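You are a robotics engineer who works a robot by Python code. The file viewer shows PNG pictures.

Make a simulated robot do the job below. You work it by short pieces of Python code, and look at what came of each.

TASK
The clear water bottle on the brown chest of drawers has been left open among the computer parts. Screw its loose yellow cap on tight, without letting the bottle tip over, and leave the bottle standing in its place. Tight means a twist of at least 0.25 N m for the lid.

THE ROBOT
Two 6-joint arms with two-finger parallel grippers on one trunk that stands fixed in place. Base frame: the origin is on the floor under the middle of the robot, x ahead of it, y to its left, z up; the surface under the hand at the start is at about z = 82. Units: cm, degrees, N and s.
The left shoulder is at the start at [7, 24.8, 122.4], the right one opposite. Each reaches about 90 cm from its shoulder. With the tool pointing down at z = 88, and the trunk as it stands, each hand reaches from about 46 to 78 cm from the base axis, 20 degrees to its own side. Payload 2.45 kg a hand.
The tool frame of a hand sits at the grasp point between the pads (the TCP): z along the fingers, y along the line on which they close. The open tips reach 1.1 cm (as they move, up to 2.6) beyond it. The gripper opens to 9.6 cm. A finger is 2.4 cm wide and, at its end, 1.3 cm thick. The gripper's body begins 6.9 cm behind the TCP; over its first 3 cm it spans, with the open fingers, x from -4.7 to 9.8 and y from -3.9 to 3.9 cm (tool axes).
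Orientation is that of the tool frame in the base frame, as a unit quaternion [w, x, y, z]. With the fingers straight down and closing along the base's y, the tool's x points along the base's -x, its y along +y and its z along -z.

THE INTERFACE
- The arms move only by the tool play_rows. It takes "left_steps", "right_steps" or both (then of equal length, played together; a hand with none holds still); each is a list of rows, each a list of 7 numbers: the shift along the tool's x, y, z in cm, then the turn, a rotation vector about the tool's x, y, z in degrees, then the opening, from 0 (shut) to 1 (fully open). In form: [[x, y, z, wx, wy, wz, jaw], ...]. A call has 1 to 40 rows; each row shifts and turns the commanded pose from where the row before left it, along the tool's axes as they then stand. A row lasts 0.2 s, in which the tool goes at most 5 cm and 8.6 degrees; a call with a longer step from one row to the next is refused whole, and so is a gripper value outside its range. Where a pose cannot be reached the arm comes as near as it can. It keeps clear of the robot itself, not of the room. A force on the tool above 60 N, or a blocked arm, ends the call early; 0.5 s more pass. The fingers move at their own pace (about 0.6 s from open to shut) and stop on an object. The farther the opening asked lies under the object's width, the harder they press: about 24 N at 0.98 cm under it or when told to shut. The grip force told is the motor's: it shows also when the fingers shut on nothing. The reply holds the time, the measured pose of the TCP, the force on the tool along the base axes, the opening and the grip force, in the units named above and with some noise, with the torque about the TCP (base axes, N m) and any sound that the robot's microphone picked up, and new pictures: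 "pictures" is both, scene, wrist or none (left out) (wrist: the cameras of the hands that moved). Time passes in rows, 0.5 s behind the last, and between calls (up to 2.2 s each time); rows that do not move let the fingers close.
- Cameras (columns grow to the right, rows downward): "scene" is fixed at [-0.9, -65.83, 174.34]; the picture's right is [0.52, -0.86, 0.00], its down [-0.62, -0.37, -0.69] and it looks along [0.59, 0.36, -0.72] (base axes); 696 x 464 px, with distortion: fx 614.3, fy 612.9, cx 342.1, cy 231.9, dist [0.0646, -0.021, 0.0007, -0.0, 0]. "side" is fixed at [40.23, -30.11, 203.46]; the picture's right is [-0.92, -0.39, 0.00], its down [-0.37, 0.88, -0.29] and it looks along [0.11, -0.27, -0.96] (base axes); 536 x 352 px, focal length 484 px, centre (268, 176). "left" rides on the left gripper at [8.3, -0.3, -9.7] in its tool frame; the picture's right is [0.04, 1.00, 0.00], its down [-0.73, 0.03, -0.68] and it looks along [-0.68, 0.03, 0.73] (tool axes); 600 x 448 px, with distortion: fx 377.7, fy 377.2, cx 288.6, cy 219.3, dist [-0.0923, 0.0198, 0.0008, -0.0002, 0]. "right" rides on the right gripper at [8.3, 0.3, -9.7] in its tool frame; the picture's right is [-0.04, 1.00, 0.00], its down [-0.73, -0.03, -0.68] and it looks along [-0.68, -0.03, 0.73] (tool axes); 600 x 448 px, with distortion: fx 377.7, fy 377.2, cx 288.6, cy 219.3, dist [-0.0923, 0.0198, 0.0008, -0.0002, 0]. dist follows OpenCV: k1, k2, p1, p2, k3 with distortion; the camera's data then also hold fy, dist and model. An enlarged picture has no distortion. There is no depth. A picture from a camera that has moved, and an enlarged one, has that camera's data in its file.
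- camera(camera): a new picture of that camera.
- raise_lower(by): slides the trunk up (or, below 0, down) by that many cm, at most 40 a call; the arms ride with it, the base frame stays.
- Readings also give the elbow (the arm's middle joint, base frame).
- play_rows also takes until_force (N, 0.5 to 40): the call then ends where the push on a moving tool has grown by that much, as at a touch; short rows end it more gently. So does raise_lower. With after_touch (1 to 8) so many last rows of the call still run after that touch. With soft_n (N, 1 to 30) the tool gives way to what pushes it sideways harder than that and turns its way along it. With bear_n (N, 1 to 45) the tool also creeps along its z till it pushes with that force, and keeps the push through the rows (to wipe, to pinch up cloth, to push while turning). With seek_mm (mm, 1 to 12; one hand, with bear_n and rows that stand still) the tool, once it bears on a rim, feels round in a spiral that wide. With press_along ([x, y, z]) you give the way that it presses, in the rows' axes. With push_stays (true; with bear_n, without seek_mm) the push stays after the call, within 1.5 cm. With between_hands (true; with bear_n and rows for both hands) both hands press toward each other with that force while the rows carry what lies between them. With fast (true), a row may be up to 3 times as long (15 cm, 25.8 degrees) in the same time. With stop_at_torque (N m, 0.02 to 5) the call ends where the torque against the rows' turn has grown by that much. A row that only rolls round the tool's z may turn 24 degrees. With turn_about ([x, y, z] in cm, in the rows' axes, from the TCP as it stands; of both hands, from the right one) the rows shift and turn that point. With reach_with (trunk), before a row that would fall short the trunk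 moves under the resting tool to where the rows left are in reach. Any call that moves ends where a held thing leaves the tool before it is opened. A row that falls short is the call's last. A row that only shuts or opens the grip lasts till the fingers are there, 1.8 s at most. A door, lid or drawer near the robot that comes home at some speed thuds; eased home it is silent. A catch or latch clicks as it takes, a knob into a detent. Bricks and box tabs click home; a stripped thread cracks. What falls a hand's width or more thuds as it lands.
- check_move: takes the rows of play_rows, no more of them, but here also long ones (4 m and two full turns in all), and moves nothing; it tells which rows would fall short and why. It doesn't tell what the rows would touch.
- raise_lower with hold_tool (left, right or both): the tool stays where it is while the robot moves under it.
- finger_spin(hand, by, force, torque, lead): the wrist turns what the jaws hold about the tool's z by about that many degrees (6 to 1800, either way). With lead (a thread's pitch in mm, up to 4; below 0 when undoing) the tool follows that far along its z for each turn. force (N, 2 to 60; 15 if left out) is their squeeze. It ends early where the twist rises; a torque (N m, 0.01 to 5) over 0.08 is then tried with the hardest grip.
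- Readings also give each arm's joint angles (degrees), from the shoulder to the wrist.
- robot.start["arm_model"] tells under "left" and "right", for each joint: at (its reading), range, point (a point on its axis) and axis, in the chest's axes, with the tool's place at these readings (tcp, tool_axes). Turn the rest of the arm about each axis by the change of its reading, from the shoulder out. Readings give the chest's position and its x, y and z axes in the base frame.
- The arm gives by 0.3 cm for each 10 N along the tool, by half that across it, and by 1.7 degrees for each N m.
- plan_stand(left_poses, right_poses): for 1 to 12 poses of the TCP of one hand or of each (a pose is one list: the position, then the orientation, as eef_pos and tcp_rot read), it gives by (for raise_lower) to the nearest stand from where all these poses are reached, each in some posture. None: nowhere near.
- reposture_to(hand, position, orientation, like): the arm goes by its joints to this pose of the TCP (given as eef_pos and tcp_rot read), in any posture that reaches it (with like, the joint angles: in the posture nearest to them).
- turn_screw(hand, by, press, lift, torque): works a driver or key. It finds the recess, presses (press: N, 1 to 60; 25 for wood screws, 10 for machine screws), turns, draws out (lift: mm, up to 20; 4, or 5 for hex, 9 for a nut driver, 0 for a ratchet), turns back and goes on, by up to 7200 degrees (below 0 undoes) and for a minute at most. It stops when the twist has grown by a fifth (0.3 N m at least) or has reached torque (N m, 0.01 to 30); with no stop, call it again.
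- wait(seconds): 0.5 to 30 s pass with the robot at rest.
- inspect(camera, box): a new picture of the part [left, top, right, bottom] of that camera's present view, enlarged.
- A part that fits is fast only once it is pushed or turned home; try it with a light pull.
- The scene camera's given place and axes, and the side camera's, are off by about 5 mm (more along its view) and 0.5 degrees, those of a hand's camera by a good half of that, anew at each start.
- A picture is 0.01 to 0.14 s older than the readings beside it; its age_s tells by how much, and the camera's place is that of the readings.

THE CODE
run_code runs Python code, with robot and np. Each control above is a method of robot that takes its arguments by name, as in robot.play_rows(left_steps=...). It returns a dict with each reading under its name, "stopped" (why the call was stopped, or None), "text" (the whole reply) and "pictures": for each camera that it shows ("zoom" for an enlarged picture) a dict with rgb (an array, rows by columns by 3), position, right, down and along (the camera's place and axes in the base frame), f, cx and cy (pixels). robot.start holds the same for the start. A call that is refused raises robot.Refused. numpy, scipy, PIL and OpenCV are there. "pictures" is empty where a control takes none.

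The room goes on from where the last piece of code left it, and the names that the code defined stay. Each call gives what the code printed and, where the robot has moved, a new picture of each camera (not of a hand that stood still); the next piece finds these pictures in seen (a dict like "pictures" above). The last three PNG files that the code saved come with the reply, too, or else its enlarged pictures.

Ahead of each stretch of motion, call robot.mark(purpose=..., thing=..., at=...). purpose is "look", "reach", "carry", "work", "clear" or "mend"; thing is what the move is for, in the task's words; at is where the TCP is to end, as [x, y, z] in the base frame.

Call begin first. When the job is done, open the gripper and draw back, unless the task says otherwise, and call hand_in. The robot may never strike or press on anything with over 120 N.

Request:
begin()

```text
The code runs in /workdir/runs/start0.
time_s: 0.0
left_eef_pos: [56.31, 24.8, 114.89]
left_tcp_rot: [-0.001, 0.0, 1.0, 0.0]
left_force: [0.0, 0.3, 0.4]
left_torque: [0.01, -0.01, -0.01]
left_opening: 9.58
left_finger_force: 0.1
left_joint angles: [148.2, 0.0, 0.0, 96.6, 0.0, -51.4, 0.0]
left_elbow: [29.51, 24.72, 152.61]
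right_eef_pos: [67.9, -24.87, 100.97]
right_tcp_rot: [-0.001, 0.0, 1.0, 0.001]
right_force: [-1.2, 0.0, -0.6]
right_torque: [-0.02, 0.03, -0.01]
right_opening: 9.6
right_finger_force: 0.1
right_joint angles: [120.3, 0.0, 0.0, 68.4, 0.0, -51.8, 0.0]
right_elbow: [41.03, -24.63, 138.69]
trunk travel left (down, up): [-70.8, 13.2]
chest position: [0.58, 0.01, 122.39]
chest axes: [[1.0, 0.0, -0.0045], [0.0, 1.0, 0.0], [0.0045, 0.0, 1.0]]
at 0 s; pictures: scene, right, left, side
```

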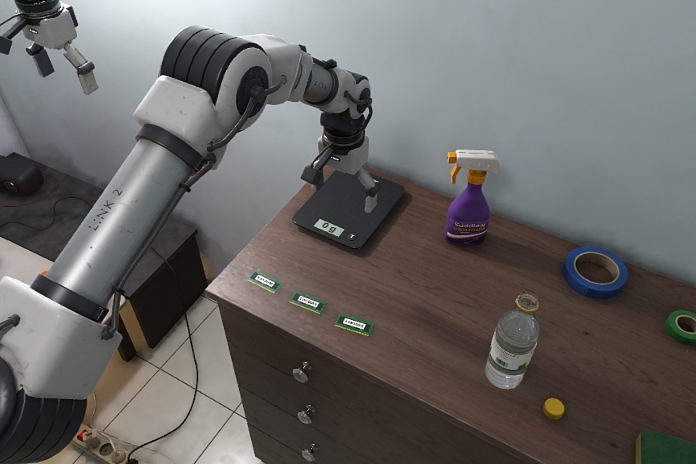

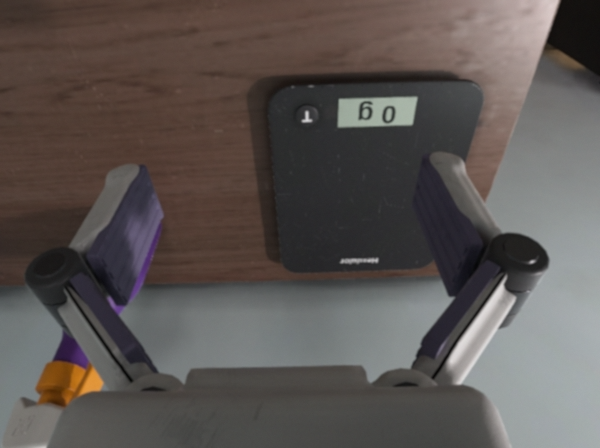

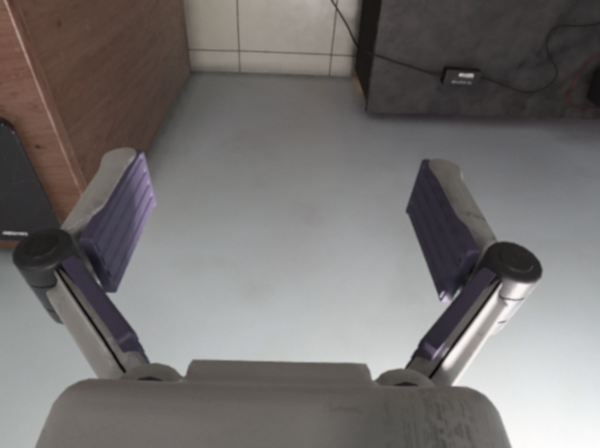

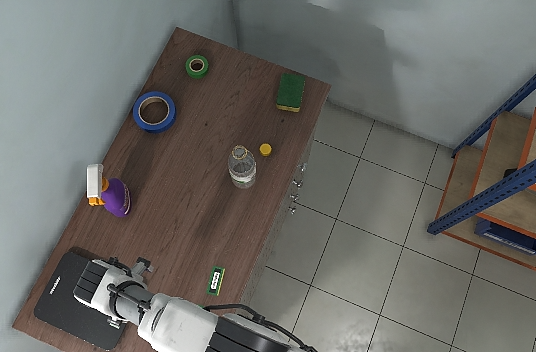

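```python
from PIL import Image
import cv2
print(robot.start.keys())
print(robot.start["arm_model"])
for k,p in robot.start["pictures"].items():
    print(k,{a:b for a,b in p.items() if a!='rgb'})
z1=robot.inspect(camera="scene",box=[460,280,600,430])
z2=robot.inspect(camera="side",box=[210,125,300,200])
for z in (z1,z2):
    p=z['pictures']['zoom'];print(p['rgb'].shape,{a:b for a,b in p.items() if a!='rgb'})
```

```text
dict_keys(['stopped', 'text', 'time_s', 'left_eef_pos', 'left_tcp_rot', 'left_force', 'left_torque', 'left_opening', 'left_finger_force', 'left_joint angles', 'left_elbow', 'right_eef_pos', 'right_tcp_rot', 'right_force', 'right_torque', 'right_opening', 'right_finger_force', 'right_joint angles', 'right_elbow', 'trunk travel left (down, up)', 'chest position', 'chest axes', 'pictures', 'arm_model'])
{'left': {'at': [148.19, 0.0, 0.0, 96.56, 0.0, -51.42, 0.0], 'range': [[-66.0, 170.0], [-23.0, 147.0], [0.0, 0.0], [2.0, 144.0], [-164.0, 164.0], [-115.0, 115.0], [-172.0, 172.0]], 'point': [[6.45, 17.59, 0.05], [6.45, 24.82, 0.05], [12.35, 24.83, 9.66], [28.76, 24.83, 30.46], [38.5, 24.83, 26.75], [55.15, 24.83, 13.68], [55.2, 24.83, 8.18]], 'axis': [[0.0, -1.0, 0.0], [-0.8521, 0.0, 0.5233], [0.0, 0.0, 0.0], [0.0, 1.0, -0.0001], [-0.7868, 0.0, 0.6173], [0.0, -1.0, 0.0], [-0.008, 0.0, 1.0]], 'slides': [False, False, False, False, False, False, False], 'tcp': [55.32, 24.83, -6.98], 'tool_axes': [[-1.0, 0.0, -0.008], [0.0, 1.0, 0.0], [0.008, 0.0, -1.0]]}, 'right': {'at': [120.32, 0.0, 0.0, 68.35, 0.0, -51.76, 0.0], 'range': [[-66.0, 170.0], [-23.0, 147.0], [0.0, 0.0], [2.0, 144.0], [-164.0, 164.0], [-115.0, 115.0], [-172.0, 172.0]], 'point': [[6.45, -17.59, 0.05], [6.45, -24.82, 0.06], [16.15, -24.82, 5.79], [40.38, -24.82, 16.5], [50.15, -24.82, 12.85], [66.87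, -24.83, -0.11], [66.92, -24.83, -5.61]], 'axis': [[0.0, -1.0, 0.0], [0.5087, 0.0, -0.861], [0.0, 0.0, 0.0], [0.0001, 1.0, 0.0], [0.7904, 0.0, -0.6126], [0.0, -1.0, 0.0], [0.008, 0.0, -1.0]], 'slides': [False, False, False, False, False, False, False], 'tcp': [67.04, -24.83, -20.77], 'tool_axes': [[-1.0, 0.0001, -0.008], [0.0001, 1.0, 0.0], [0.008, 0.0, -1.0]]}}
scene {'position': array([ -0.9 , -65.83, 174.34]), 'right': array([ 0.5151, -0.8571,  0.    ]), 'down': array([-0.6187, -0.3718, -0.6921]), 'along': array([ 0.5932,  0.3565, -0.7218]), 'f': 614.3, 'cx': 342.1, 'cy': 231.9, 'fy': 612.9, 'dist': array([ 0.0646, -0.021 ,  0.0007, -0.    ,  0.    ]), 'model': 'radial', 'age_s': 0.094}
right {'position': array([ 59.71, -24.69, 110.72]), 'right': array([ 0.04  ,  0.9992, -0.0013]), 'down': array([ 0.7346, -0.0286,  0.6779]), 'along': array([ 0.6773, -0.0281, -0.7351]), 'f': 377.7, 'cx': 288.6, 'cy': 219.3, 'fy': 377.2, 'dist': array([-0.0923,  0.0198,  0.0008, -0.0002,  0.    ]), 'model': 'radial', 'age_s': 0.02}
left {'position': array([ 48.15,  24.49, 124.66]), 'right': array([-3.960e-02,  9.992e-01, -3.000e-04]), 'down': array([0.7349, 0.0293, 0.6775]), 'along': array([ 0.6769,  0.0265, -0.7355]), 'f': 377.7, 'cx': 288.6, 'cy': 219.3, 'fy': 377.2, 'dist': array([-0.0923,  0.0198,  0.0008, -0.0002,  0.    ]), 'model': 'radial', 'age_s': 0.021}
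side {'position': array([ 40.23, -30.11, 203.46]), 'right': array([-0.9208, -0.3901,  0.    ]), 'down': array([-0.3735,  0.8817, -0.2883]), 'along': array([ 0.1124, -0.2654, -0.9576]), 'f': 483.6, 'cx': 268.0, 'cy': 176.0, 'age_s': 0.092}
(460, 696, 3) {'position': array([ -0.9 , -65.83, 174.34]), 'right': array([ 0.5151, -0.8571,  0.    ]), 'down': array([-0.6187, -0.3718, -0.6921]), 'along': array([ 0.5932,  0.3565, -0.7218]), 'f': 1894.8, 'cx': -225.7, 'cy': -147.0, 'age_s': 0.094}
(352, 536, 3) {'position': array([ 40.23, -30.11, 203.46]), 'right': array([-0.9208, -0.3901,  0.    ]), 'down': array([-0.3735,  0.8817, -0.2883]), 'along': array([ 0.1124, -0.2654, -0.9576]), 'f': 2269.5, 'cx': 329.0, 'cy': 239.4, 'age_s': 0.092}
at 0 s; pictures: 002_zoom.png, 003_zoom.png
```

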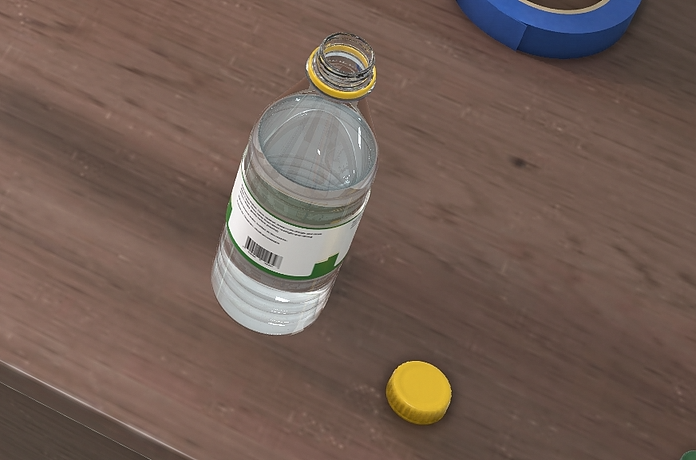

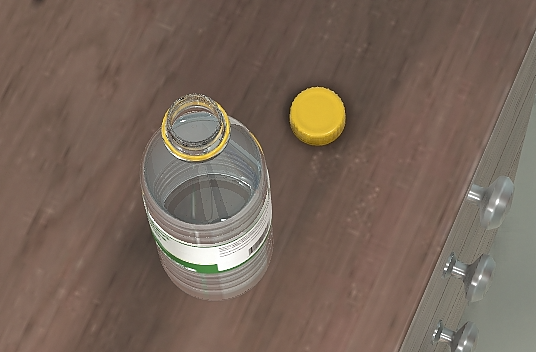

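```python
from scipy.spatial.transform import Rotation as Rot
np.set_printoptions(precision=3,suppress=True)
def ray(p,u,v):
    fy=p.get('fy',p['f'])
    if 'dist' in p:
        K=np.array([[p['f'],0,p['cx']],[0,fy,p['cy']],[0,0,1.]])
        x,y=cv2.undistortPoints(np.array([[[u,v]]],float),K,np.array(p['dist'],float))[0,0]
    else:
        x,y=(u-p['cx'])/p['f'],(v-p['cy'])/fy
    d=x*np.array(p['right'])+y*np.array(p['down'])+np.array(p['along'])
    return np.array(p['position'],float),d/np.linalg.norm(d)
def proj(p,X):
    X=np.atleast_2d(X)-np.array(p['position'])
    z=X@np.array(p['along']);x=X@np.array(p['right'])/z;y=X@np.array(p['down'])/z
    if 'dist' in p:
        k1,k2,p1,p2,k3=p['dist'];r2=x*x+y*y;g=1+k1*r2+k2*r2**2+k3*r2**3
        x,y=x*g+2*p1*x*y+p2*(r2+2*x*x),y*g+p1*(r2+2*y*y)+2*p2*x*y
    return np.c_[x*p['f']+p['cx'],y*p.get('fy',p['f'])+p['cy']]
def tri(*rs):
    A=np.zeros((3,3));b=np.zeros(3)
    for o,d in rs:
        M=np.eye(3)-np.outer(d,d);A+=M;b+=M@o
    X=np.linalg.solve(A,b)
    return X,[np.linalg.norm(np.cross(X-o,d)) for o,d in rs]
def onz(r,z):
    o,d=r;return o+d*(z-o[2])/d[2]
P1=z1['pictures']['zoom'];P2=z2['pictures']['zoom']
print('cap',tri(ray(P1,421,387),ray(P2,317.5,111)))
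print('mouth',tri(ray(P1,347,54),ray(P2,194,118)))
S=robot.start['pictures']['scene'];D=robot.start['pictures']['side']
print('ram',tri(ray(S,354,325),ray(D,216,281)))
za=robot.inspect(camera="scene",box=[500,285,560,325])['pictures']['zoom']
zb=robot.inspect(camera="side",box=[220,135,280,175])['pictures']['zoom']
zc=robot.inspect(camera="scene",box=[475,345,585,425])['pictures']['zoom']
```

```text
cap (array([ 57.768, -69.877,  83.91 ]), [np.float64(0.026489406977753614), np.float64(0.026489406977771794)])
mouth (array([ 60.041, -60.732, 103.491]), [np.float64(0.08763555638402817), np.float64(0.08763555638405049)])
ram (array([ 55.841, -34.053,  82.06 ]), [np.float64(0.16816724090329968), np.float64(0.168167240903298)])
at 0 s; pictures: 004_zoom.png, 005_zoom.png, 006_zoom.png
```

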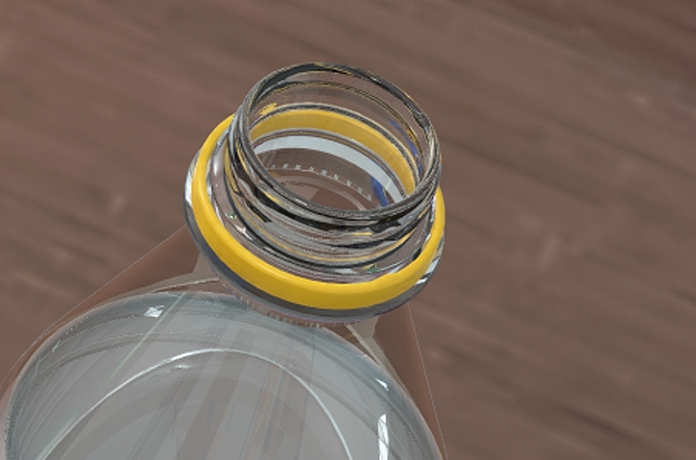

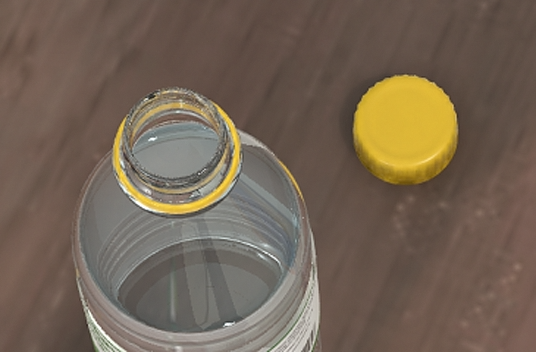

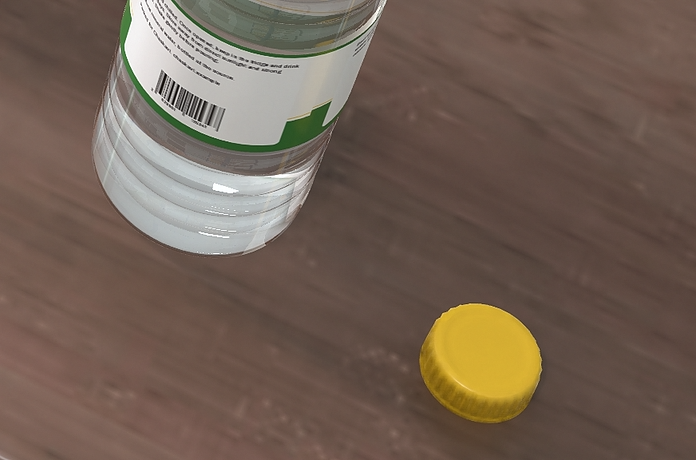

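```python
from scipy.optimize import least_squares
AM=robot.start['arm_model']
def fk(side,q,chest=None,axes=None,full=False):
    m=AM[side];R=np.eye(3);t=np.zeros(3);pts=[]
    for i in range(7):
        a=np.array(m['axis'][i],float);p=np.array(m['point'][i],float)
        pts.append(R@p+t)
        if np.linalg.norm(a)<.5: continue
        Ri=Rot.from_rotvec(a/np.linalg.norm(a)*np.radians(q[i]-m['at'][i])).as_matrix()
        t=t+R@(p-Ri@p);R=R@Ri
    P=R@np.array(m['tcp'])+t;T=R@np.array(m['tool_axes']).T
    C=np.array(robot.start['chest axes']).T if axes is None else np.array(axes).T
    c=np.array(robot.start['chest position']) if chest is None else np.array(chest)
    if full: return C@P+c,C@T,[C@p+c for p in pts]
    return C@P+c,C@T
print(fk('right',robot.start['right_joint angles']))
def Rdown(az):  # tool x azimuth in deg
    a=np.radians(az);x=np.array([np.cos(a),np.sin(a),0]);z=np.array([0,0,-1.]);return np.c_[x,np.cross(z,x),z]
def quat(R):
    q=Rot.from_matrix(R).as_quat();return [float(q[3]),*map(float,q[:3])]
def Rq(q): return Rot.from_quat([q[1],q[2],q[3],q[0]]).as_matrix()
def ik(side,P,R,q0,dz=0):
    idx=[0,1,3,4,5,6];rg=np.array(AM[side]['range'])[idx]
    c=np.array(robot.start['chest position'])+[0,0,dz]
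    def f(x):
        q=np.zeros(7);q[idx]=x;p,T=fk(side,q,c)
        return np.r_[p-P,20*Rot.from_matrix(T@R.T).as_rotvec()]
    s=least_squares(f,np.clip(np.array(q0,float)[idx],rg[:,0]+.01,rg[:,1]-.01),bounds=(rg[:,0],rg[:,1]))
    q=np.zeros(7);q[idx]=s.x;return q,np.linalg.norm(s.fun)
q0=robot.start['right_joint angles']
for dz in (0,-5,-10,-14,-18,-22):
    print(dz,ik('right',np.array([57.8,-69.9,84]),Rdown(256),q0,dz),ik('right',np.array([57.8,-69.9,107]),Rdown(256),q0,dz),ik('right',np.array([60,-60.7,104]),Rdown(290),q0,dz),sep='\n   ')
print(robot.plan_stand(right_poses=[[57.8,-69.9,84]+quat(Rdown(256)),[57.8,-69.9,107]+quat(Rdown(256)),[60,-60.7,104]+quat(Rdown(290)),[60,-60.7,108]+quat(Rdown(290))])['text'])
g1=robot.inspect(camera="scene",box=[270,70,430,230])['pictures']['zoom']
g2=robot.inspect(camera="side",box=[50,235,190,335])['pictures']['zoom']
g3=robot.inspect(camera="scene",box=[0,0,140,110])['pictures']['zoom']
```

```text
(array([ 67.472, -24.82 , 101.274]), array([[-1.   ,  0.   ,  0.002],
       [ 0.   ,  1.   ,  0.   ],
       [-0.002, -0.   , -1.   ]]))
0
   (array([  76.706,   40.101,    0.   ,   10.394,    9.13 ,  -67.87 ,
       -118.548]), np.float64(0.8535226836241625))
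   (array([ 113.408,   42.803,    0.   ,   28.759,  -15.941,  -79.271,
       -113.325]), np.float64(2.9898077111218416e-14))
   (array([ 122.502,   38.026,    0.   ,   54.317,  -21.605,  -64.005,
       -133.567]), np.float64(4.245068381871275e-11))
-5
   (array([  82.115,   40.901,    0.   ,   10.395,    5.379,  -73.532,
       -118.151]), np.float64(0.07645121334127045))
   (array([ 114.256,   41.755,    0.   ,   21.297,  -15.889,  -87.378,
       -114.404]), np.float64(2.912971078582218e-13))
   (array([ 126.825,   37.509,    0.   ,   52.628,  -22.903,  -69.654,
       -133.219]), np.float64(6.739299413670764e-11))
-10
   (array([  97.117,   42.371,    0.   ,   26.053,   -5.115,  -69.284,
       -116.342]), np.float64(9.651899502342016e-13))
   (array([ 112.983,   40.532,    0.   ,   10.402,  -14.836,  -96.331,
       -116.122]), np.float64(0.43161405858374086))
   (array([ 129.85 ,   36.486,    0.   ,   48.972,  -23.113,  -76.047,
       -133.72 ]), np.float64(2.101694312673637e-10))
-14
   (array([ 103.925,   42.98 ,    0.   ,   29.77 ,  -10.   ,  -70.776,
       -114.813]), np.float64(9.078907435967686e-11))
   (array([ 117.111,   39.822,    0.   ,   10.403,  -17.335,  -98.273,
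       -115.865]), np.float64(1.1304447533920154))
   (array([ 131.134,   35.348,    0.   ,   44.283,  -22.607,  -81.841,
       -134.74 ]), np.float64(2.6023285976598754e-14))
-18
   (array([ 109.074,   43.165,    0.   ,   30.773,  -13.456,  -73.806,
       -113.744]), np.float64(1.9909577604615113e-12))
   (array([ 121.083,   38.975,    0.   ,   10.403,  -19.68 ,  -99.869,
       -115.624]), np.float64(1.986740461618676))
   (array([ 131.004,   33.967,    0.   ,   37.262,  -21.507,  -88.624,
       -136.416]), np.float64(1.1818850223091216e-12))
-22
   (array([ 112.747,   42.928,    0.   ,   29.478,  -15.612,  -78.024,
       -113.313]), np.float64(8.779532347087235e-11))
   (array([ 124.881,   38.009,    0.   ,   10.405,  -21.864, -101.113,
       -115.401]), np.float64(2.996132032869304))
   (array([ 127.952,   32.334,    0.   ,   25.027,  -19.39 ,  -97.881,
       -139.298]), np.float64(1.1482636745627054e-14))
by: None
at 0 s; pictures: scene, side, 008_zoom.png, 009_zoom.png, 010_zoom.png
```

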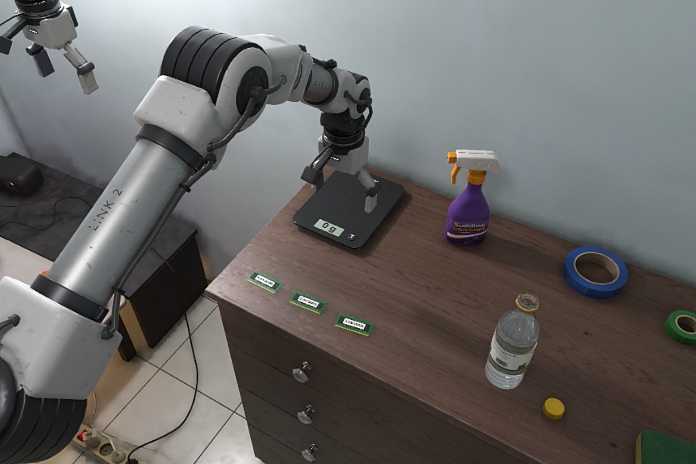

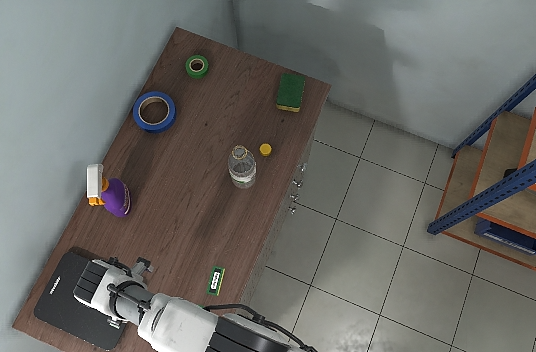

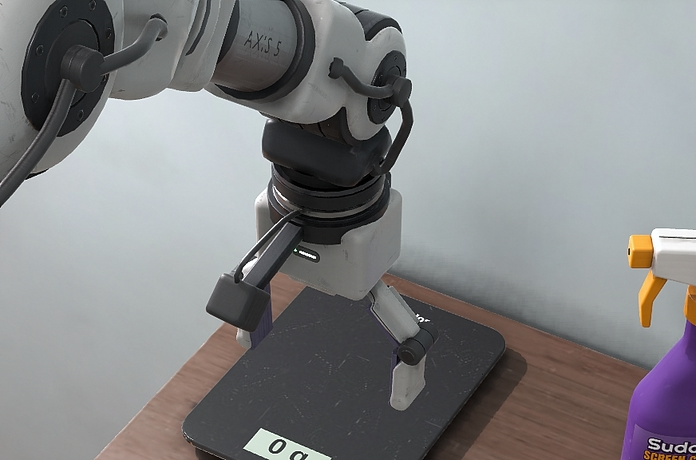

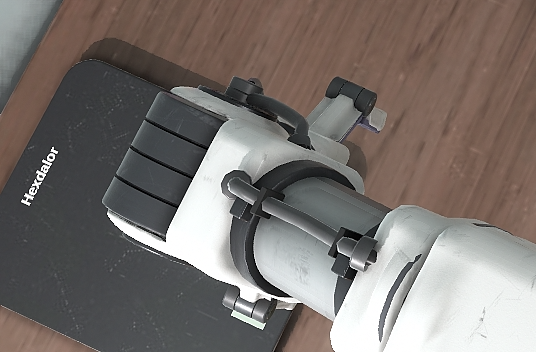

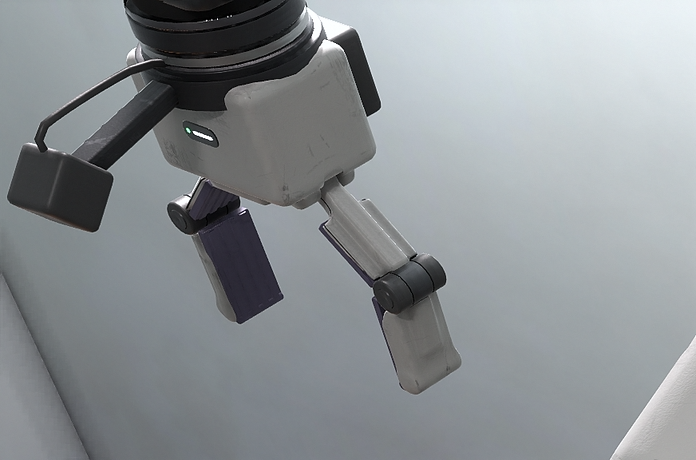

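```python
def ps(*poses):
    return robot.plan_stand(right_poses=[list(map(float,p))+quat(R) for p,R in poses])['text']
for p in ([57.8,-69.9,84],[57.8,-69.9,90],[57.8,-69.9,107],[60,-60.7,104],[60,-60.7,108],[56,-68,84],[55,-67,84]):
    print(p,ps((p,Rdown(256))))
print(ps(([57.8,-69.9,84],Rdown(256)),([60,-60.7,104],Rdown(290)),([60,-60.7,108],Rdown(290))))
```

```text
[57.8, -69.9, 84] by: None
[57.8, -69.9, 90] by: None
[57.8, -69.9, 107] by: None
[60, -60.7, 104] by: 0.0
[60, -60.7, 108] by: 0.0
[56, -68, 84] by: -20.0
[55, -67, 84] by: -10.0
by: None
at 0 s; pictures: scene, side
```

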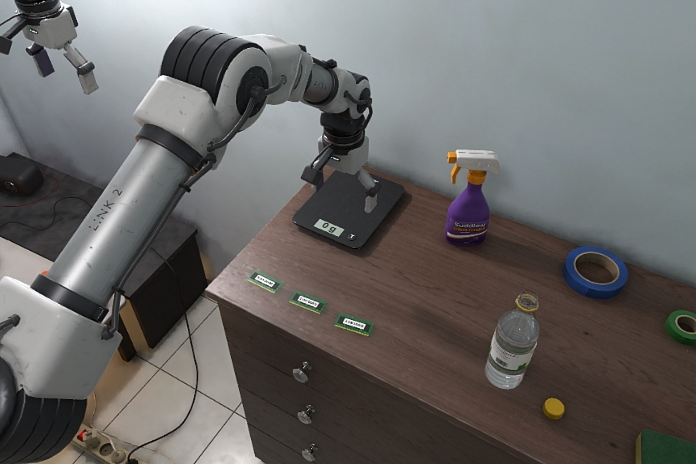

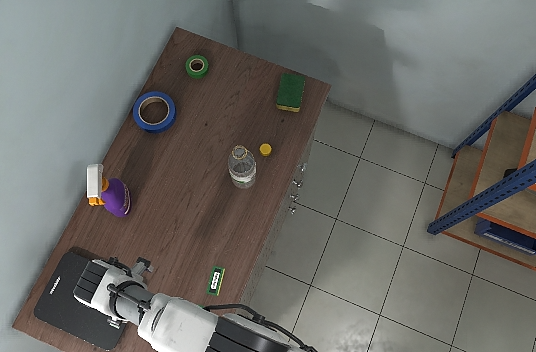

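```python
def row(P0,R0,P1_,R1,jaw):
    return [*map(float,R0.T@(np.array(P1_)-np.array(P0))),*map(float,np.degrees(Rot.from_matrix(R0.T@R1).as_rotvec())),float(jaw)]
Pc=np.array(robot.start['right_eef_pos']);Rc=Rq(robot.start['right_tcp_rot'])
for p in ([57.8,-69.9,101],[57.8,-69.9,96],[57.8,-69.9,107],[58.5,-70.5,101],[57,-69,101],[56,-68,101]):
    print(p,robot.check_move(right_steps=[row(Pc,Rc,p,Rdown(256),.6)])['text'])
```

```text
[57.8, -69.9, 101] every row is in reach
[57.8, -69.9, 96] every row is in reach
[57.8, -69.9, 107] every row is in reach
[58.5, -70.5, 101] every row is in reach
[57, -69, 101] every row is in reach
[56, -68, 101] every row is in reach
at 0 s; pictures: scene, side
```

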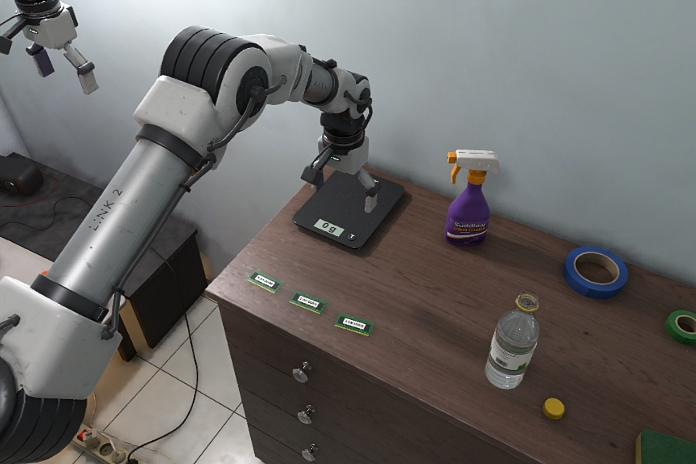

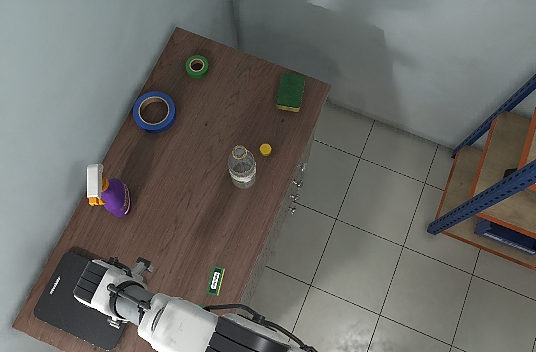

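```python
last=robot.start
LOG=[]
def cur(): return np.array(last['right_eef_pos'],float),Rq(last['right_tcp_rot'])
def show(r):
    print('stopped:',r['stopped'])
    print('\n'.join(l for l in r['text'].split('\n') if not l.startswith('left_')))
def rows_from(poses,jaws,P0=None,R0=None):
    if P0 is None: P0,R0=cur()
    out=[]
    for (P,R),j in zip(poses,jaws):
        out.append(row(P0,R0,P,R,j));P0,R0=P,R
    return out
def bez(pts,s):
    pts=[np.array(p,float) for p in pts]
    while len(pts)>1: pts=[a*(1-s)+b*s for a,b in zip(pts[:-1],pts[1:])]
    return pts[0]
def path(ctrl,R1,n,j0,j1,rot_span=(0,1)):
    P0,R0=cur();pts=[P0]+list(ctrl)
    ss=np.linspace(0,1,400);C=np.array([bez(pts,s) for s in ss]);L=np.r_[0,np.cumsum(np.linalg.norm(np.diff(C,axis=0),axis=1))]
    rv=Rot.from_matrix(R0.T@R1).as_rotvec();poses=[];jaws=[]
    for i in range(1,n+1):
        e=.5-.5*np.cos(np.pi*i/n);s=np.interp(e*L[-1],L,ss)
        u=np.clip((i/n-rot_span[0])/(rot_span[1]-rot_span[0]),0,1);er=.5-.5*np.cos(np.pi*u)
        poses.append((bez(pts,s),R0@Rot.from_rotvec(rv*er).as_matrix()));jaws.append(j0+(j1-j0)*e)
    return poses,jaws
def play(rows,**k):
    global last
    last=robot.play_rows(right_steps=rows,**k);LOG.append(last);show(last);return last
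print('spray nozzle',tri(ray(S,452,158),ray(D,93,201)))
goal=[57.4,-69.6,108.3]
poses,jaws=path([[64,-40,109],[59.5,-58,109.3],goal],Rdown(256),18,1,.55)
for p,_ in poses: print(p)
rows=rows_from(poses,jaws)
c=robot.check_move(right_steps=rows)['text'];print(c)
if 'every row' in c:
    robot.mark(purpose="reach",thing="yellow cap",at=[57.8,-69.9,85.0])
    r1=play(rows,pictures="both")
```

```text
spray nozzle (array([ 84.242, -38.131, 102.856]), [np.float64(0.13895236044704415), np.float64(0.13895236044702924)])
[ 67.82  -25.179 101.133]
[ 67.583 -26.102 101.604]
[ 67.191 -27.626 102.335]
[ 66.653 -29.727 103.254]
[ 65.982 -32.362 104.274]
[ 65.197 -35.466 105.306]
[ 64.323 -38.954 106.269]
[ 63.392 -42.719 107.102]
[ 62.436 -46.641 107.766]
[ 61.491 -50.593 108.245]
[ 60.592 -54.445 108.544]
[ 59.77  -58.072 108.684]
[ 59.05  -61.359 108.7  ]
[ 58.451 -64.2   108.633]
[ 57.986 -66.506 108.523]
[ 57.658 -68.207 108.411]
[ 57.464 -69.249 108.33 ]
[ 57.4 -69.6 108.3]
every row is in reach
stopped: None
time_s: 4.8
right_eef_pos: [57.19, -69.57, 108.63]
right_tcp_rot: [0.0, -0.614, 0.789, -0.003]
right_force: [0.6, -0.8, -0.8]
right_torque: [0.04, -0.01, 0.01]
right_opening: 5.4
right_finger_force: 0.0
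right_joint angles: [121.2, 43.8, 0.0, 37.5, -21.8, -76.6, -110.2]
right_elbow: [31.71, -50.94, 133.91]
right joints allow a turn about the tool's z of: [280.0, -60.0]
trunk travel left (down, up): [-70.8, 13.2]
chest position: [0.57, -0.17, 122.41]
chest axes: [[1.0, 0.0, -0.0038], [0.0, 1.0, 0.0016], [0.0038, -0.0016, 1.0]]
at 5 s; pictures: scene, right, side
```

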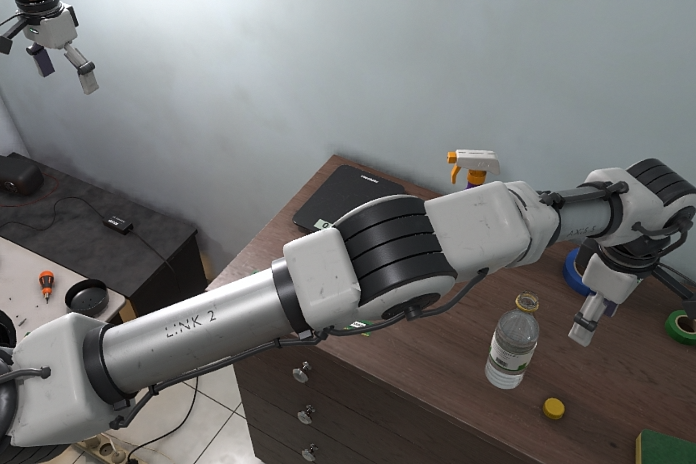

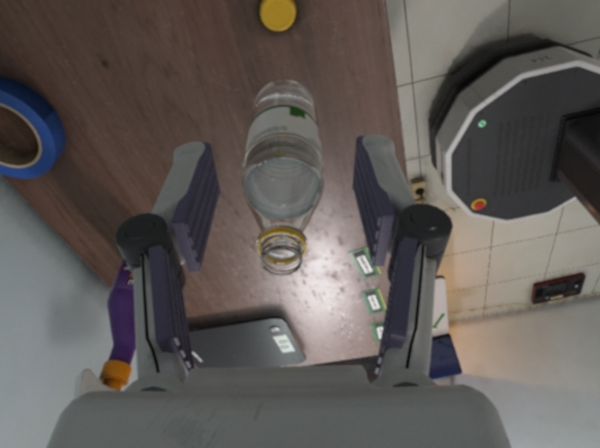

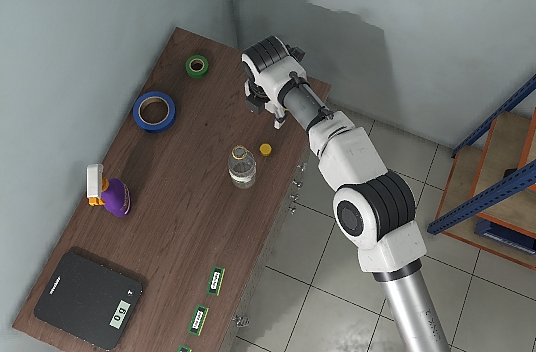

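```python
def zoom(cam,box): 
    r=robot.inspect(camera=cam,box=box);return r['pictures']['zoom']
W1=seen['right'];S1=seen['scene'];D1=seen['side']
w1m=zoom('right',[232,215,332,290]);w1c=zoom('right',[228,0,328,75]);s1f=zoom('scene',[535,280,651,357])
print({a:b for a,b in w1m.items() if a!='rgb'})
print(proj(w1m,[60.041,-60.732,103.491]),proj(w1c,[57.768,-69.877,83.91]),proj(s1f,cur()[0]))
```

```text
{'position': array([ 54.95, -77.43, 118.43]), 'right': array([-0.959,  0.282, -0.003]), 'down': array([0.206, 0.708, 0.676]), 'along': array([ 0.193,  0.648, -0.737]), 'f': 2235.6, 'cx': 339.2, 'cy': 25.8, 'age_s': 0.03}
[[327.898 296.813]] [[329.948  79.897]] [[377.029 214.857]]
at 5 s; pictures: 031_zoom.png, 032_zoom.png, 033_zoom.png
```

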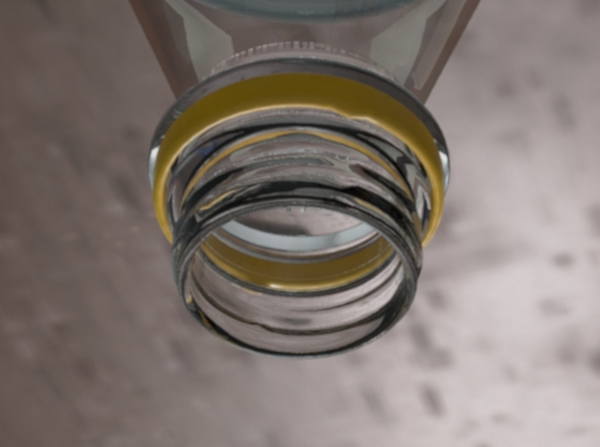

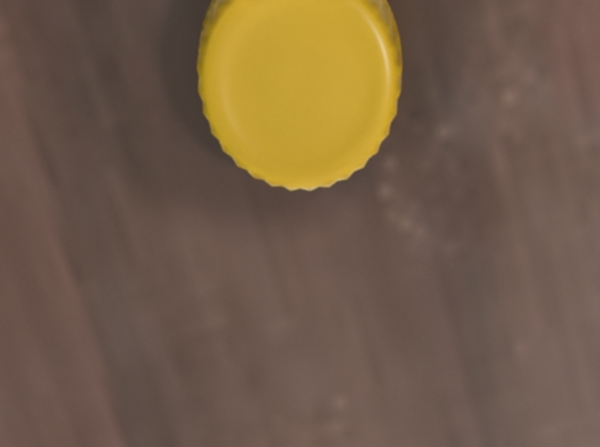

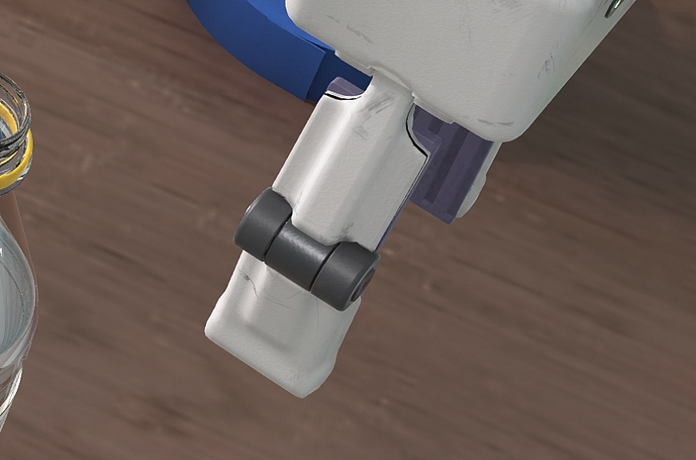

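```python
d1f=zoom('side',[235,80,315,135])
w1f=zoom('right',[140,110,440,335])
last=robot.raise_lower(by=-12);LOG.append(last);show(last);r2=last
W2=robot.camera(camera='right')['pictures']['right']
u,v=proj(W2,[58.2,-70,83.8])[0];print(u,v)
w2c=zoom('right',[int(u-50),max(0,int(v-37)),int(u+50),max(0,int(v-37))+75])
u,v=proj(S,cur()[0])[0];s2f=zoom('scene',[int(u-58),int(v-38),int(u+58),int(v+39)])
u,v=proj(D,cur()[0])[0];d2f=zoom('side',[int(u-44),int(v-29),int(u+44),int(v+29)])
print(proj(s2f,cur()[0]),proj(d2f,cur()[0]))
```

```text
stopped: None
time_s: 6.8
right_eef_pos: [57.19, -69.44, 96.64]
right_tcp_rot: [0.0, -0.614, 0.789, -0.002]
right_force: [-0.1, -0.9, 0.6]
right_torque: [-0.01, 0.0, 0.0]
right_opening: 5.4
right_finger_force: 0.0
right_joint angles: [121.3, 43.8, 0.0, 37.6, -21.8, -76.5, -110.1]
right_elbow: [31.65, -50.58, 121.47]
trunk travel left (down, up): [-58.8, 25.2]
chest position: [0.43, -0.05, 110.49]
chest axes: [[1.0, 0.0, -0.0038], [0.0, 1.0, 0.0016], [0.0038, -0.0016, 1.0]]
269.0070533888135 62.20624233677418
[[355.146 227.683]] [[273.082 181.477]]
at 7 s; pictures: scene, right, left, side, 038_zoom.png, 039_zoom.png, 040_zoom.png
```

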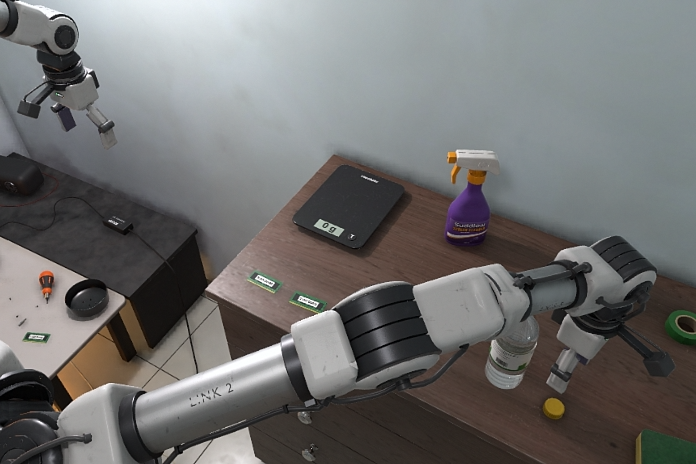

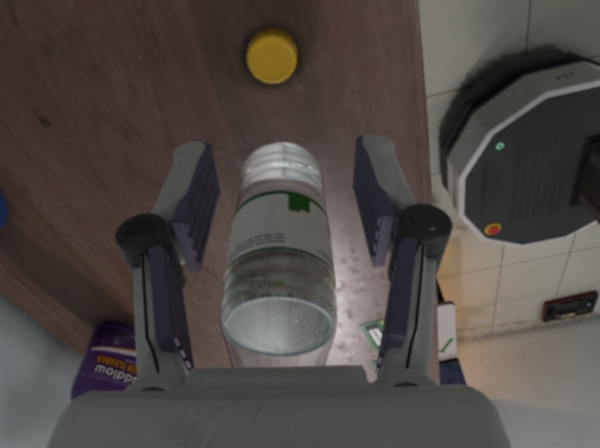

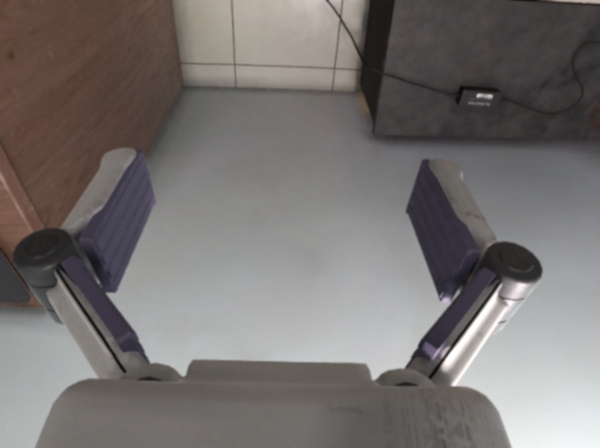

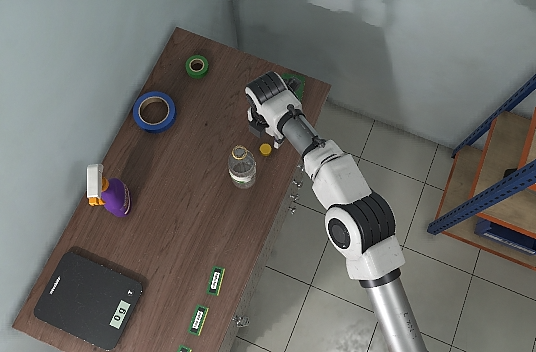

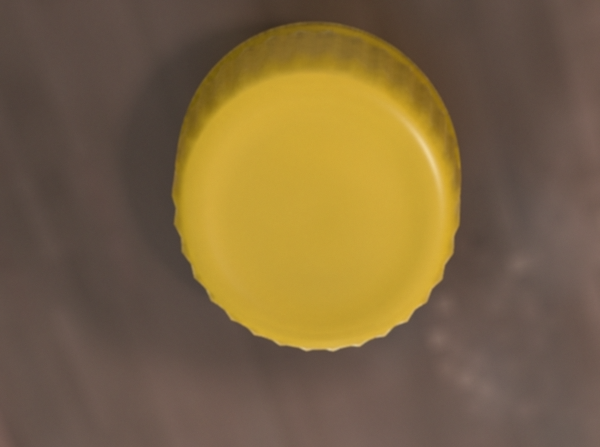

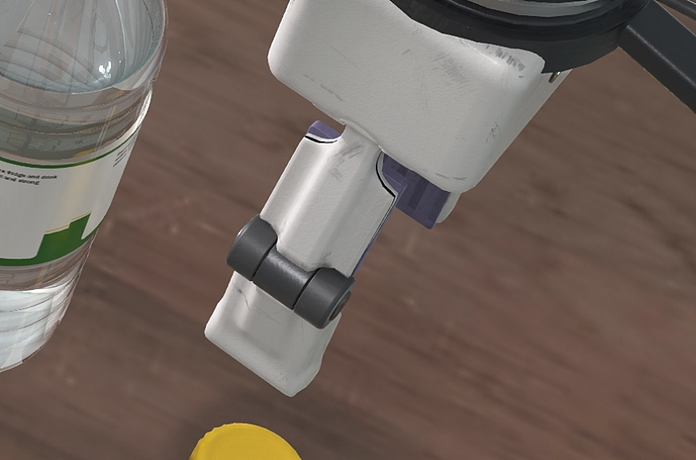

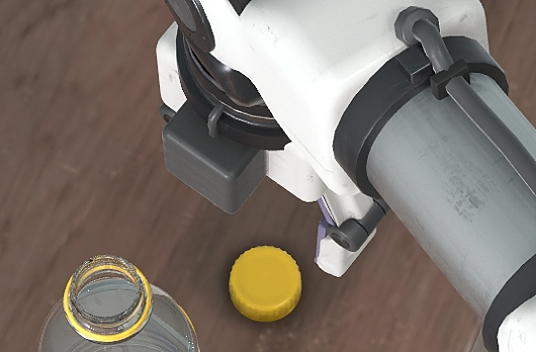

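```python
S2=seen['scene'];D2=seen['side']
wfl=zoom('right',[80,130,280,280]);wfr=zoom('right',[300,125,500,275])
Image.fromarray(d1f['rgb']).resize((1072,704),Image.LANCZOS).save('a.png')
Image.fromarray(np.hstack([wfl['rgb'],wfr['rgb']])).save('b.png')
Image.fromarray(d2f['rgb']).resize((1072,704),Image.LANCZOS).save('c.png')
```

```text
at 7 s; pictures: a.png, b.png, c.png
```

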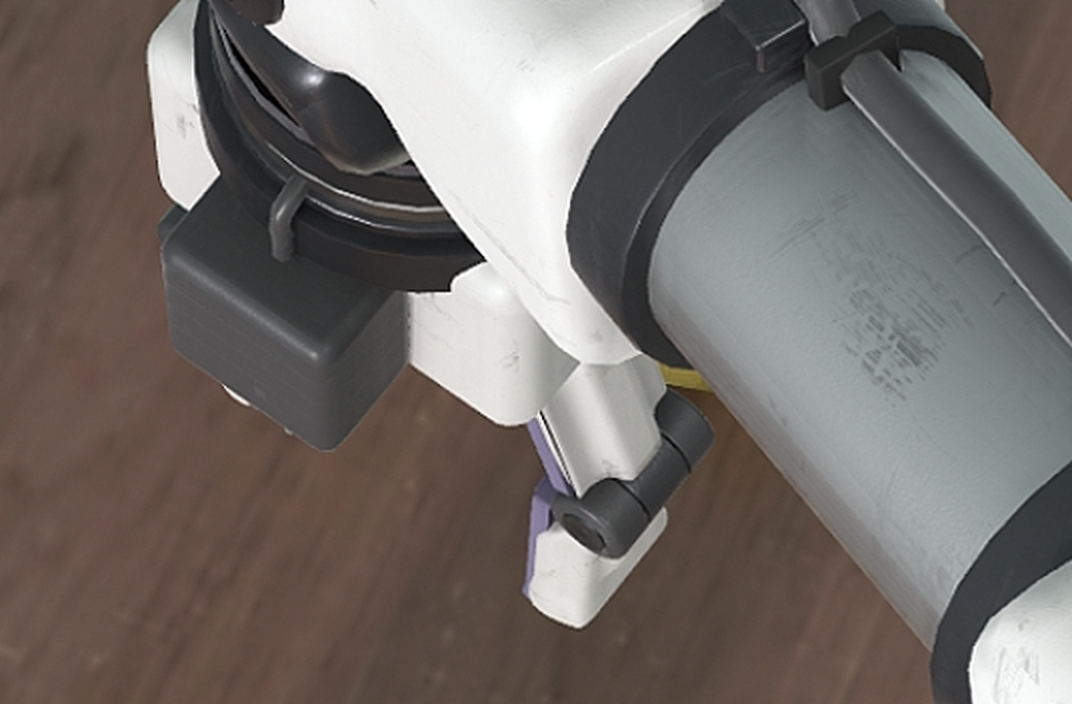

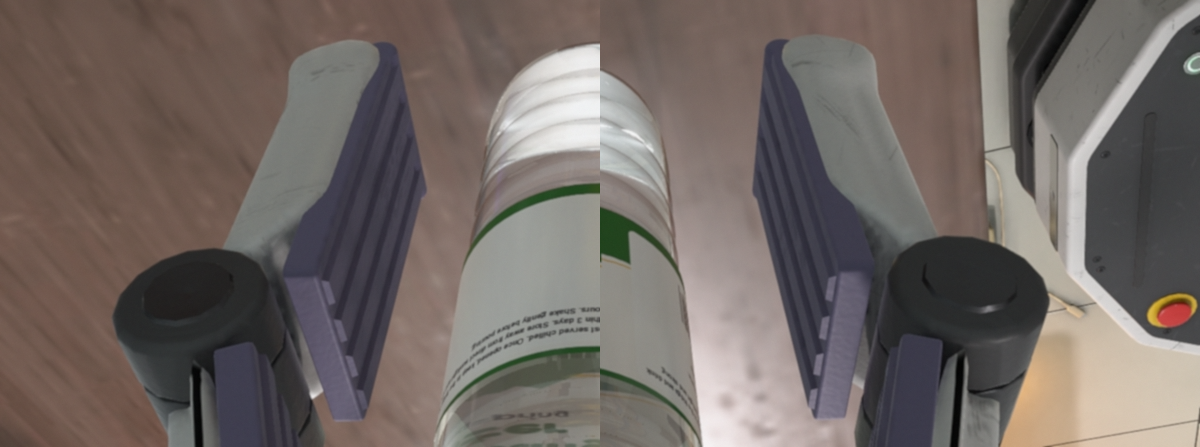

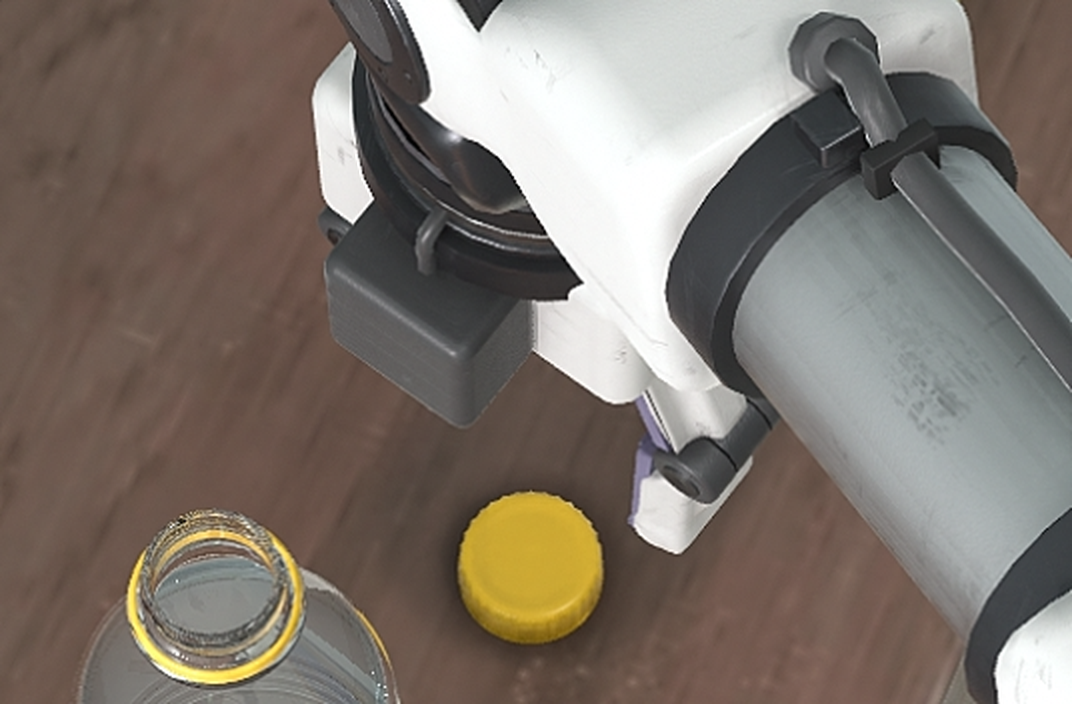

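```python
def adj(p,d):
    C=np.c_[p['right'],p['down'],p['along']];U,_,Vt=np.linalg.svd(C);C=U@Vt
    C2=C@Rot.from_rotvec(np.radians(d[3:6])).as_matrix()
    q=dict(p);q['position']=np.array(p['position'])+C@d[:3];q['right'],q['down'],q['along']=C2.T;return q
def ymask(p,seed):
    hsv=cv2.cvtColor(p['rgb'],cv2.COLOR_RGB2HSV)
    m=((hsv[...,0]>=16)&(hsv[...,0]<=35)&(hsv[...,1]>125)&(hsv[...,2]>50)).astype(np.uint8)
    m=cv2.morphologyEx(m,cv2.MORPH_OPEN,np.ones((3,3)))
    n,l=cv2.connectedComponents(m);m=(l==l[seed[1],seed[0]])
    ys,xs=np.nonzero(m);return cv2.convexHull(np.c_[xs,ys].astype(np.float32))[:,0]
TH=np.radians(np.arange(0,360,22.5));DIRS=np.c_[np.cos(TH),np.sin(TH)]
A=np.radians(np.arange(0,360,4.))
def circ(x,y,z,r): return np.c_[x+r*np.cos(A),y+r*np.sin(A),z+0*A]
def capmodel(x,y,z,h,r,f=.15):
    return np.vstack([circ(x,y,z,r),circ(x,y,z+h-f,r),circ(x,y,z+h-.3*f,r-.3*f),circ(x,y,z+h,r-f)])
capobs=[('s',zc,(480,350)),('d',zb,(405,120)),('d',d2f,(265,280)),('w',w1c,(300,90)),('w',w2c,(315,200))]
capobs=[(c,p,(ymask(p,s)@DIRS.T).max(0)+.5,(DIRS[:,1]>-.01) if p is w1c else np.ones(16,bool)) for c,p,s in capobs]
mobs=[('s',za,[240,440.5,63,222]),('d',zb,[128,227,87,181]),('w',w1m,[177,418,198,360])]
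def T(r): return np.array(r['right_eef_pos']),Rq(r['right_tcp_rot'])
fobs=[('w',wfl,r2,'k',1,-1,(189,289)),('w',wfr,r2,'k',1,1,(371,276)),('s',s1f,r1,'k',1,1,(365,286)),('s',s2f,r2,'k',1,1,(340,304)),
('d',d1f,r1,'k',-1,1,(291,265.5)),('d',d2f,r2,'k',-1,1,(339.5,238)),('w',wfl,r2,'t',-1,-1,(427,189)),('w',wfr,r2,'t',-1,1,(152,190)),
('d',d1f,r1,'t',-1,1,(262,297)),('d',d2f,r2,'t',-1,1,(314,261)),('w',wfl,r2,'t',1,-1,(395,43)),('w',wfr,r2,'t',1,1,(166,41))]
def res(x):
    cam={'s':x[0:6],'d':x[6:12],'w':x[12:18]};k=x[18:21];t=x[21:24];cp=x[24:29];m=x[29:33]
    o=[x[0:6]/[.4,.4,.8,.4,.4,.4],x[6:12]/[.4,.4,.8,.4,.4,.4],x[12:18]/[.25,.25,.3,.25,.25,.25],[(t[0]-1.15)/.07,(t[1]-2.7)/.05]]
    for c,p,sup,ok in capobs: o.append((((proj(adj(p,cam[c]),capmodel(*cp))@DIRS.T).max(0)-sup)/4)[ok])
    for c,p,b in mobs:
        q=proj(adj(p,cam[c]),circ(*m));o.append((np.array([q[:,0].min(),q[:,0].max(),q[:,1].min(),q[:,1].max()])-b)/2.5)
    for c,p,r,w,sx,sy,uv in fobs:
        P,R=T(r);X=P+R@((k if w=='k' else t)*[sx,sy,1]);o.append((proj(adj(p,cam[c]),X)[0]-uv)/(5 if c=='w' else 2.5))
    return np.concatenate(o)
x0=np.r_[np.zeros(18),1.3,4,-2,1.15,2.7,2.3,58,-70,82.3,1.4,1.55,60.2,-60.8,103.4,1.25]
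sol=least_squares(res,x0);X=sol.x;sd=np.sqrt(np.diag(np.linalg.inv(sol.jac.T@sol.jac)))
for n,a,b in (('scene',0,6),('side',6,12),('hand',12,18),('knuckle',18,21),('tip',21,24),('cap',24,29),('mouth',29,33)): print(n,X[a:b],sd[a:b])
print(sol.cost,np.round(sol.fun[-36:],1))
```

```text
scene [ 0.025 -0.23  -0.688 -0.083 -0.073  0.552] [0.303 0.26  0.485 0.154 0.208 0.233]
side [-0.207  0.065 -0.262 -0.083  0.014  0.234] [0.262 0.291 0.646 0.145 0.13  0.32 ]
hand [-0.053 -0.111  0.098  0.28   0.494  0.143] [0.046 0.177 0.194 0.135 0.171 0.162]
knuckle [ 1.333  3.95  -2.13 ] [0.056 0.044 0.255]
tip [1.185 2.707 2.564] [0.033 0.031 0.268]
cap [ 57.947 -69.925  81.593   1.228   1.583] [0.046 0.053 0.335 0.144 0.02 ]
mouth [ 60.208 -60.755 102.949   1.255] [0.047 0.061 0.263 0.013]
12.025973875278256 [ 0.1  0.2  0.3 -0.9 -0.7 -0.4 -0.1 -0.   0.   0.8 -0.1 -0.4  0.2  0.
 -0.1  0.4 -0.3  0.3  0.6 -0.3  0.7  0.2 -0.5  0.6 -0.5 -0.3 -0.2  0.1
  0.3 -0.3 -0.4 -0.3  0.1 -0.3 -0.1  0.2]
at 7 s; pictures: none, as the robot has not moved
```

```python
CAM={'s':X[0:6],'d':X[6:12],'w':X[12:18]}
P,R=T(r2)
for uv in ((196,156),(198,190)):
    o,d=ray(adj(d2f,CAM['d']),*uv);o=R.T@(o-P);d=R.T@d;print('box',o-d*o[1]/d[1])
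def overlay(p,c,curves,name,s=2):
    im=cv2.resize(p['rgb'],None,fx=s,fy=s,interpolation=cv2.INTER_CUBIC)
    for cv_ in curves:
        for u,v in proj(adj(p,CAM[c]),cv_): cv2.circle(im,(int(round((u+.5)*s)),int(round((v+.5)*s))),1,(255,0,0),-1)
    Image.fromarray(im).save(name)
bx,by=X[29:31]
cs=[circ(bx,by,z,3.25) for z in (82.3,88,93,97)]+[circ(*X[29:33]),circ(bx,by,101.4,1.6)]
overlay(P1,'s',cs,'a.png');overlay(W1,'w',cs,'b.png');overlay(zc,'s',[capmodel(*X[24:29])]+cs,'c.png')
print(ik('right',np.array([57.95,-69.93,84.6]),Rdown(256),last['right_joint angles'],-12))
```

```text
box [ -4.678   0.    -11.313]
box [-4.704  0.    -8.105]
(array([ 100.878,   42.613,    0.   ,   27.401,   -7.77 ,  -70.804,
       -115.534]), np.float64(5.623403345952273e-14))
at 7 s; pictures: a.png, b.png, c.png
```

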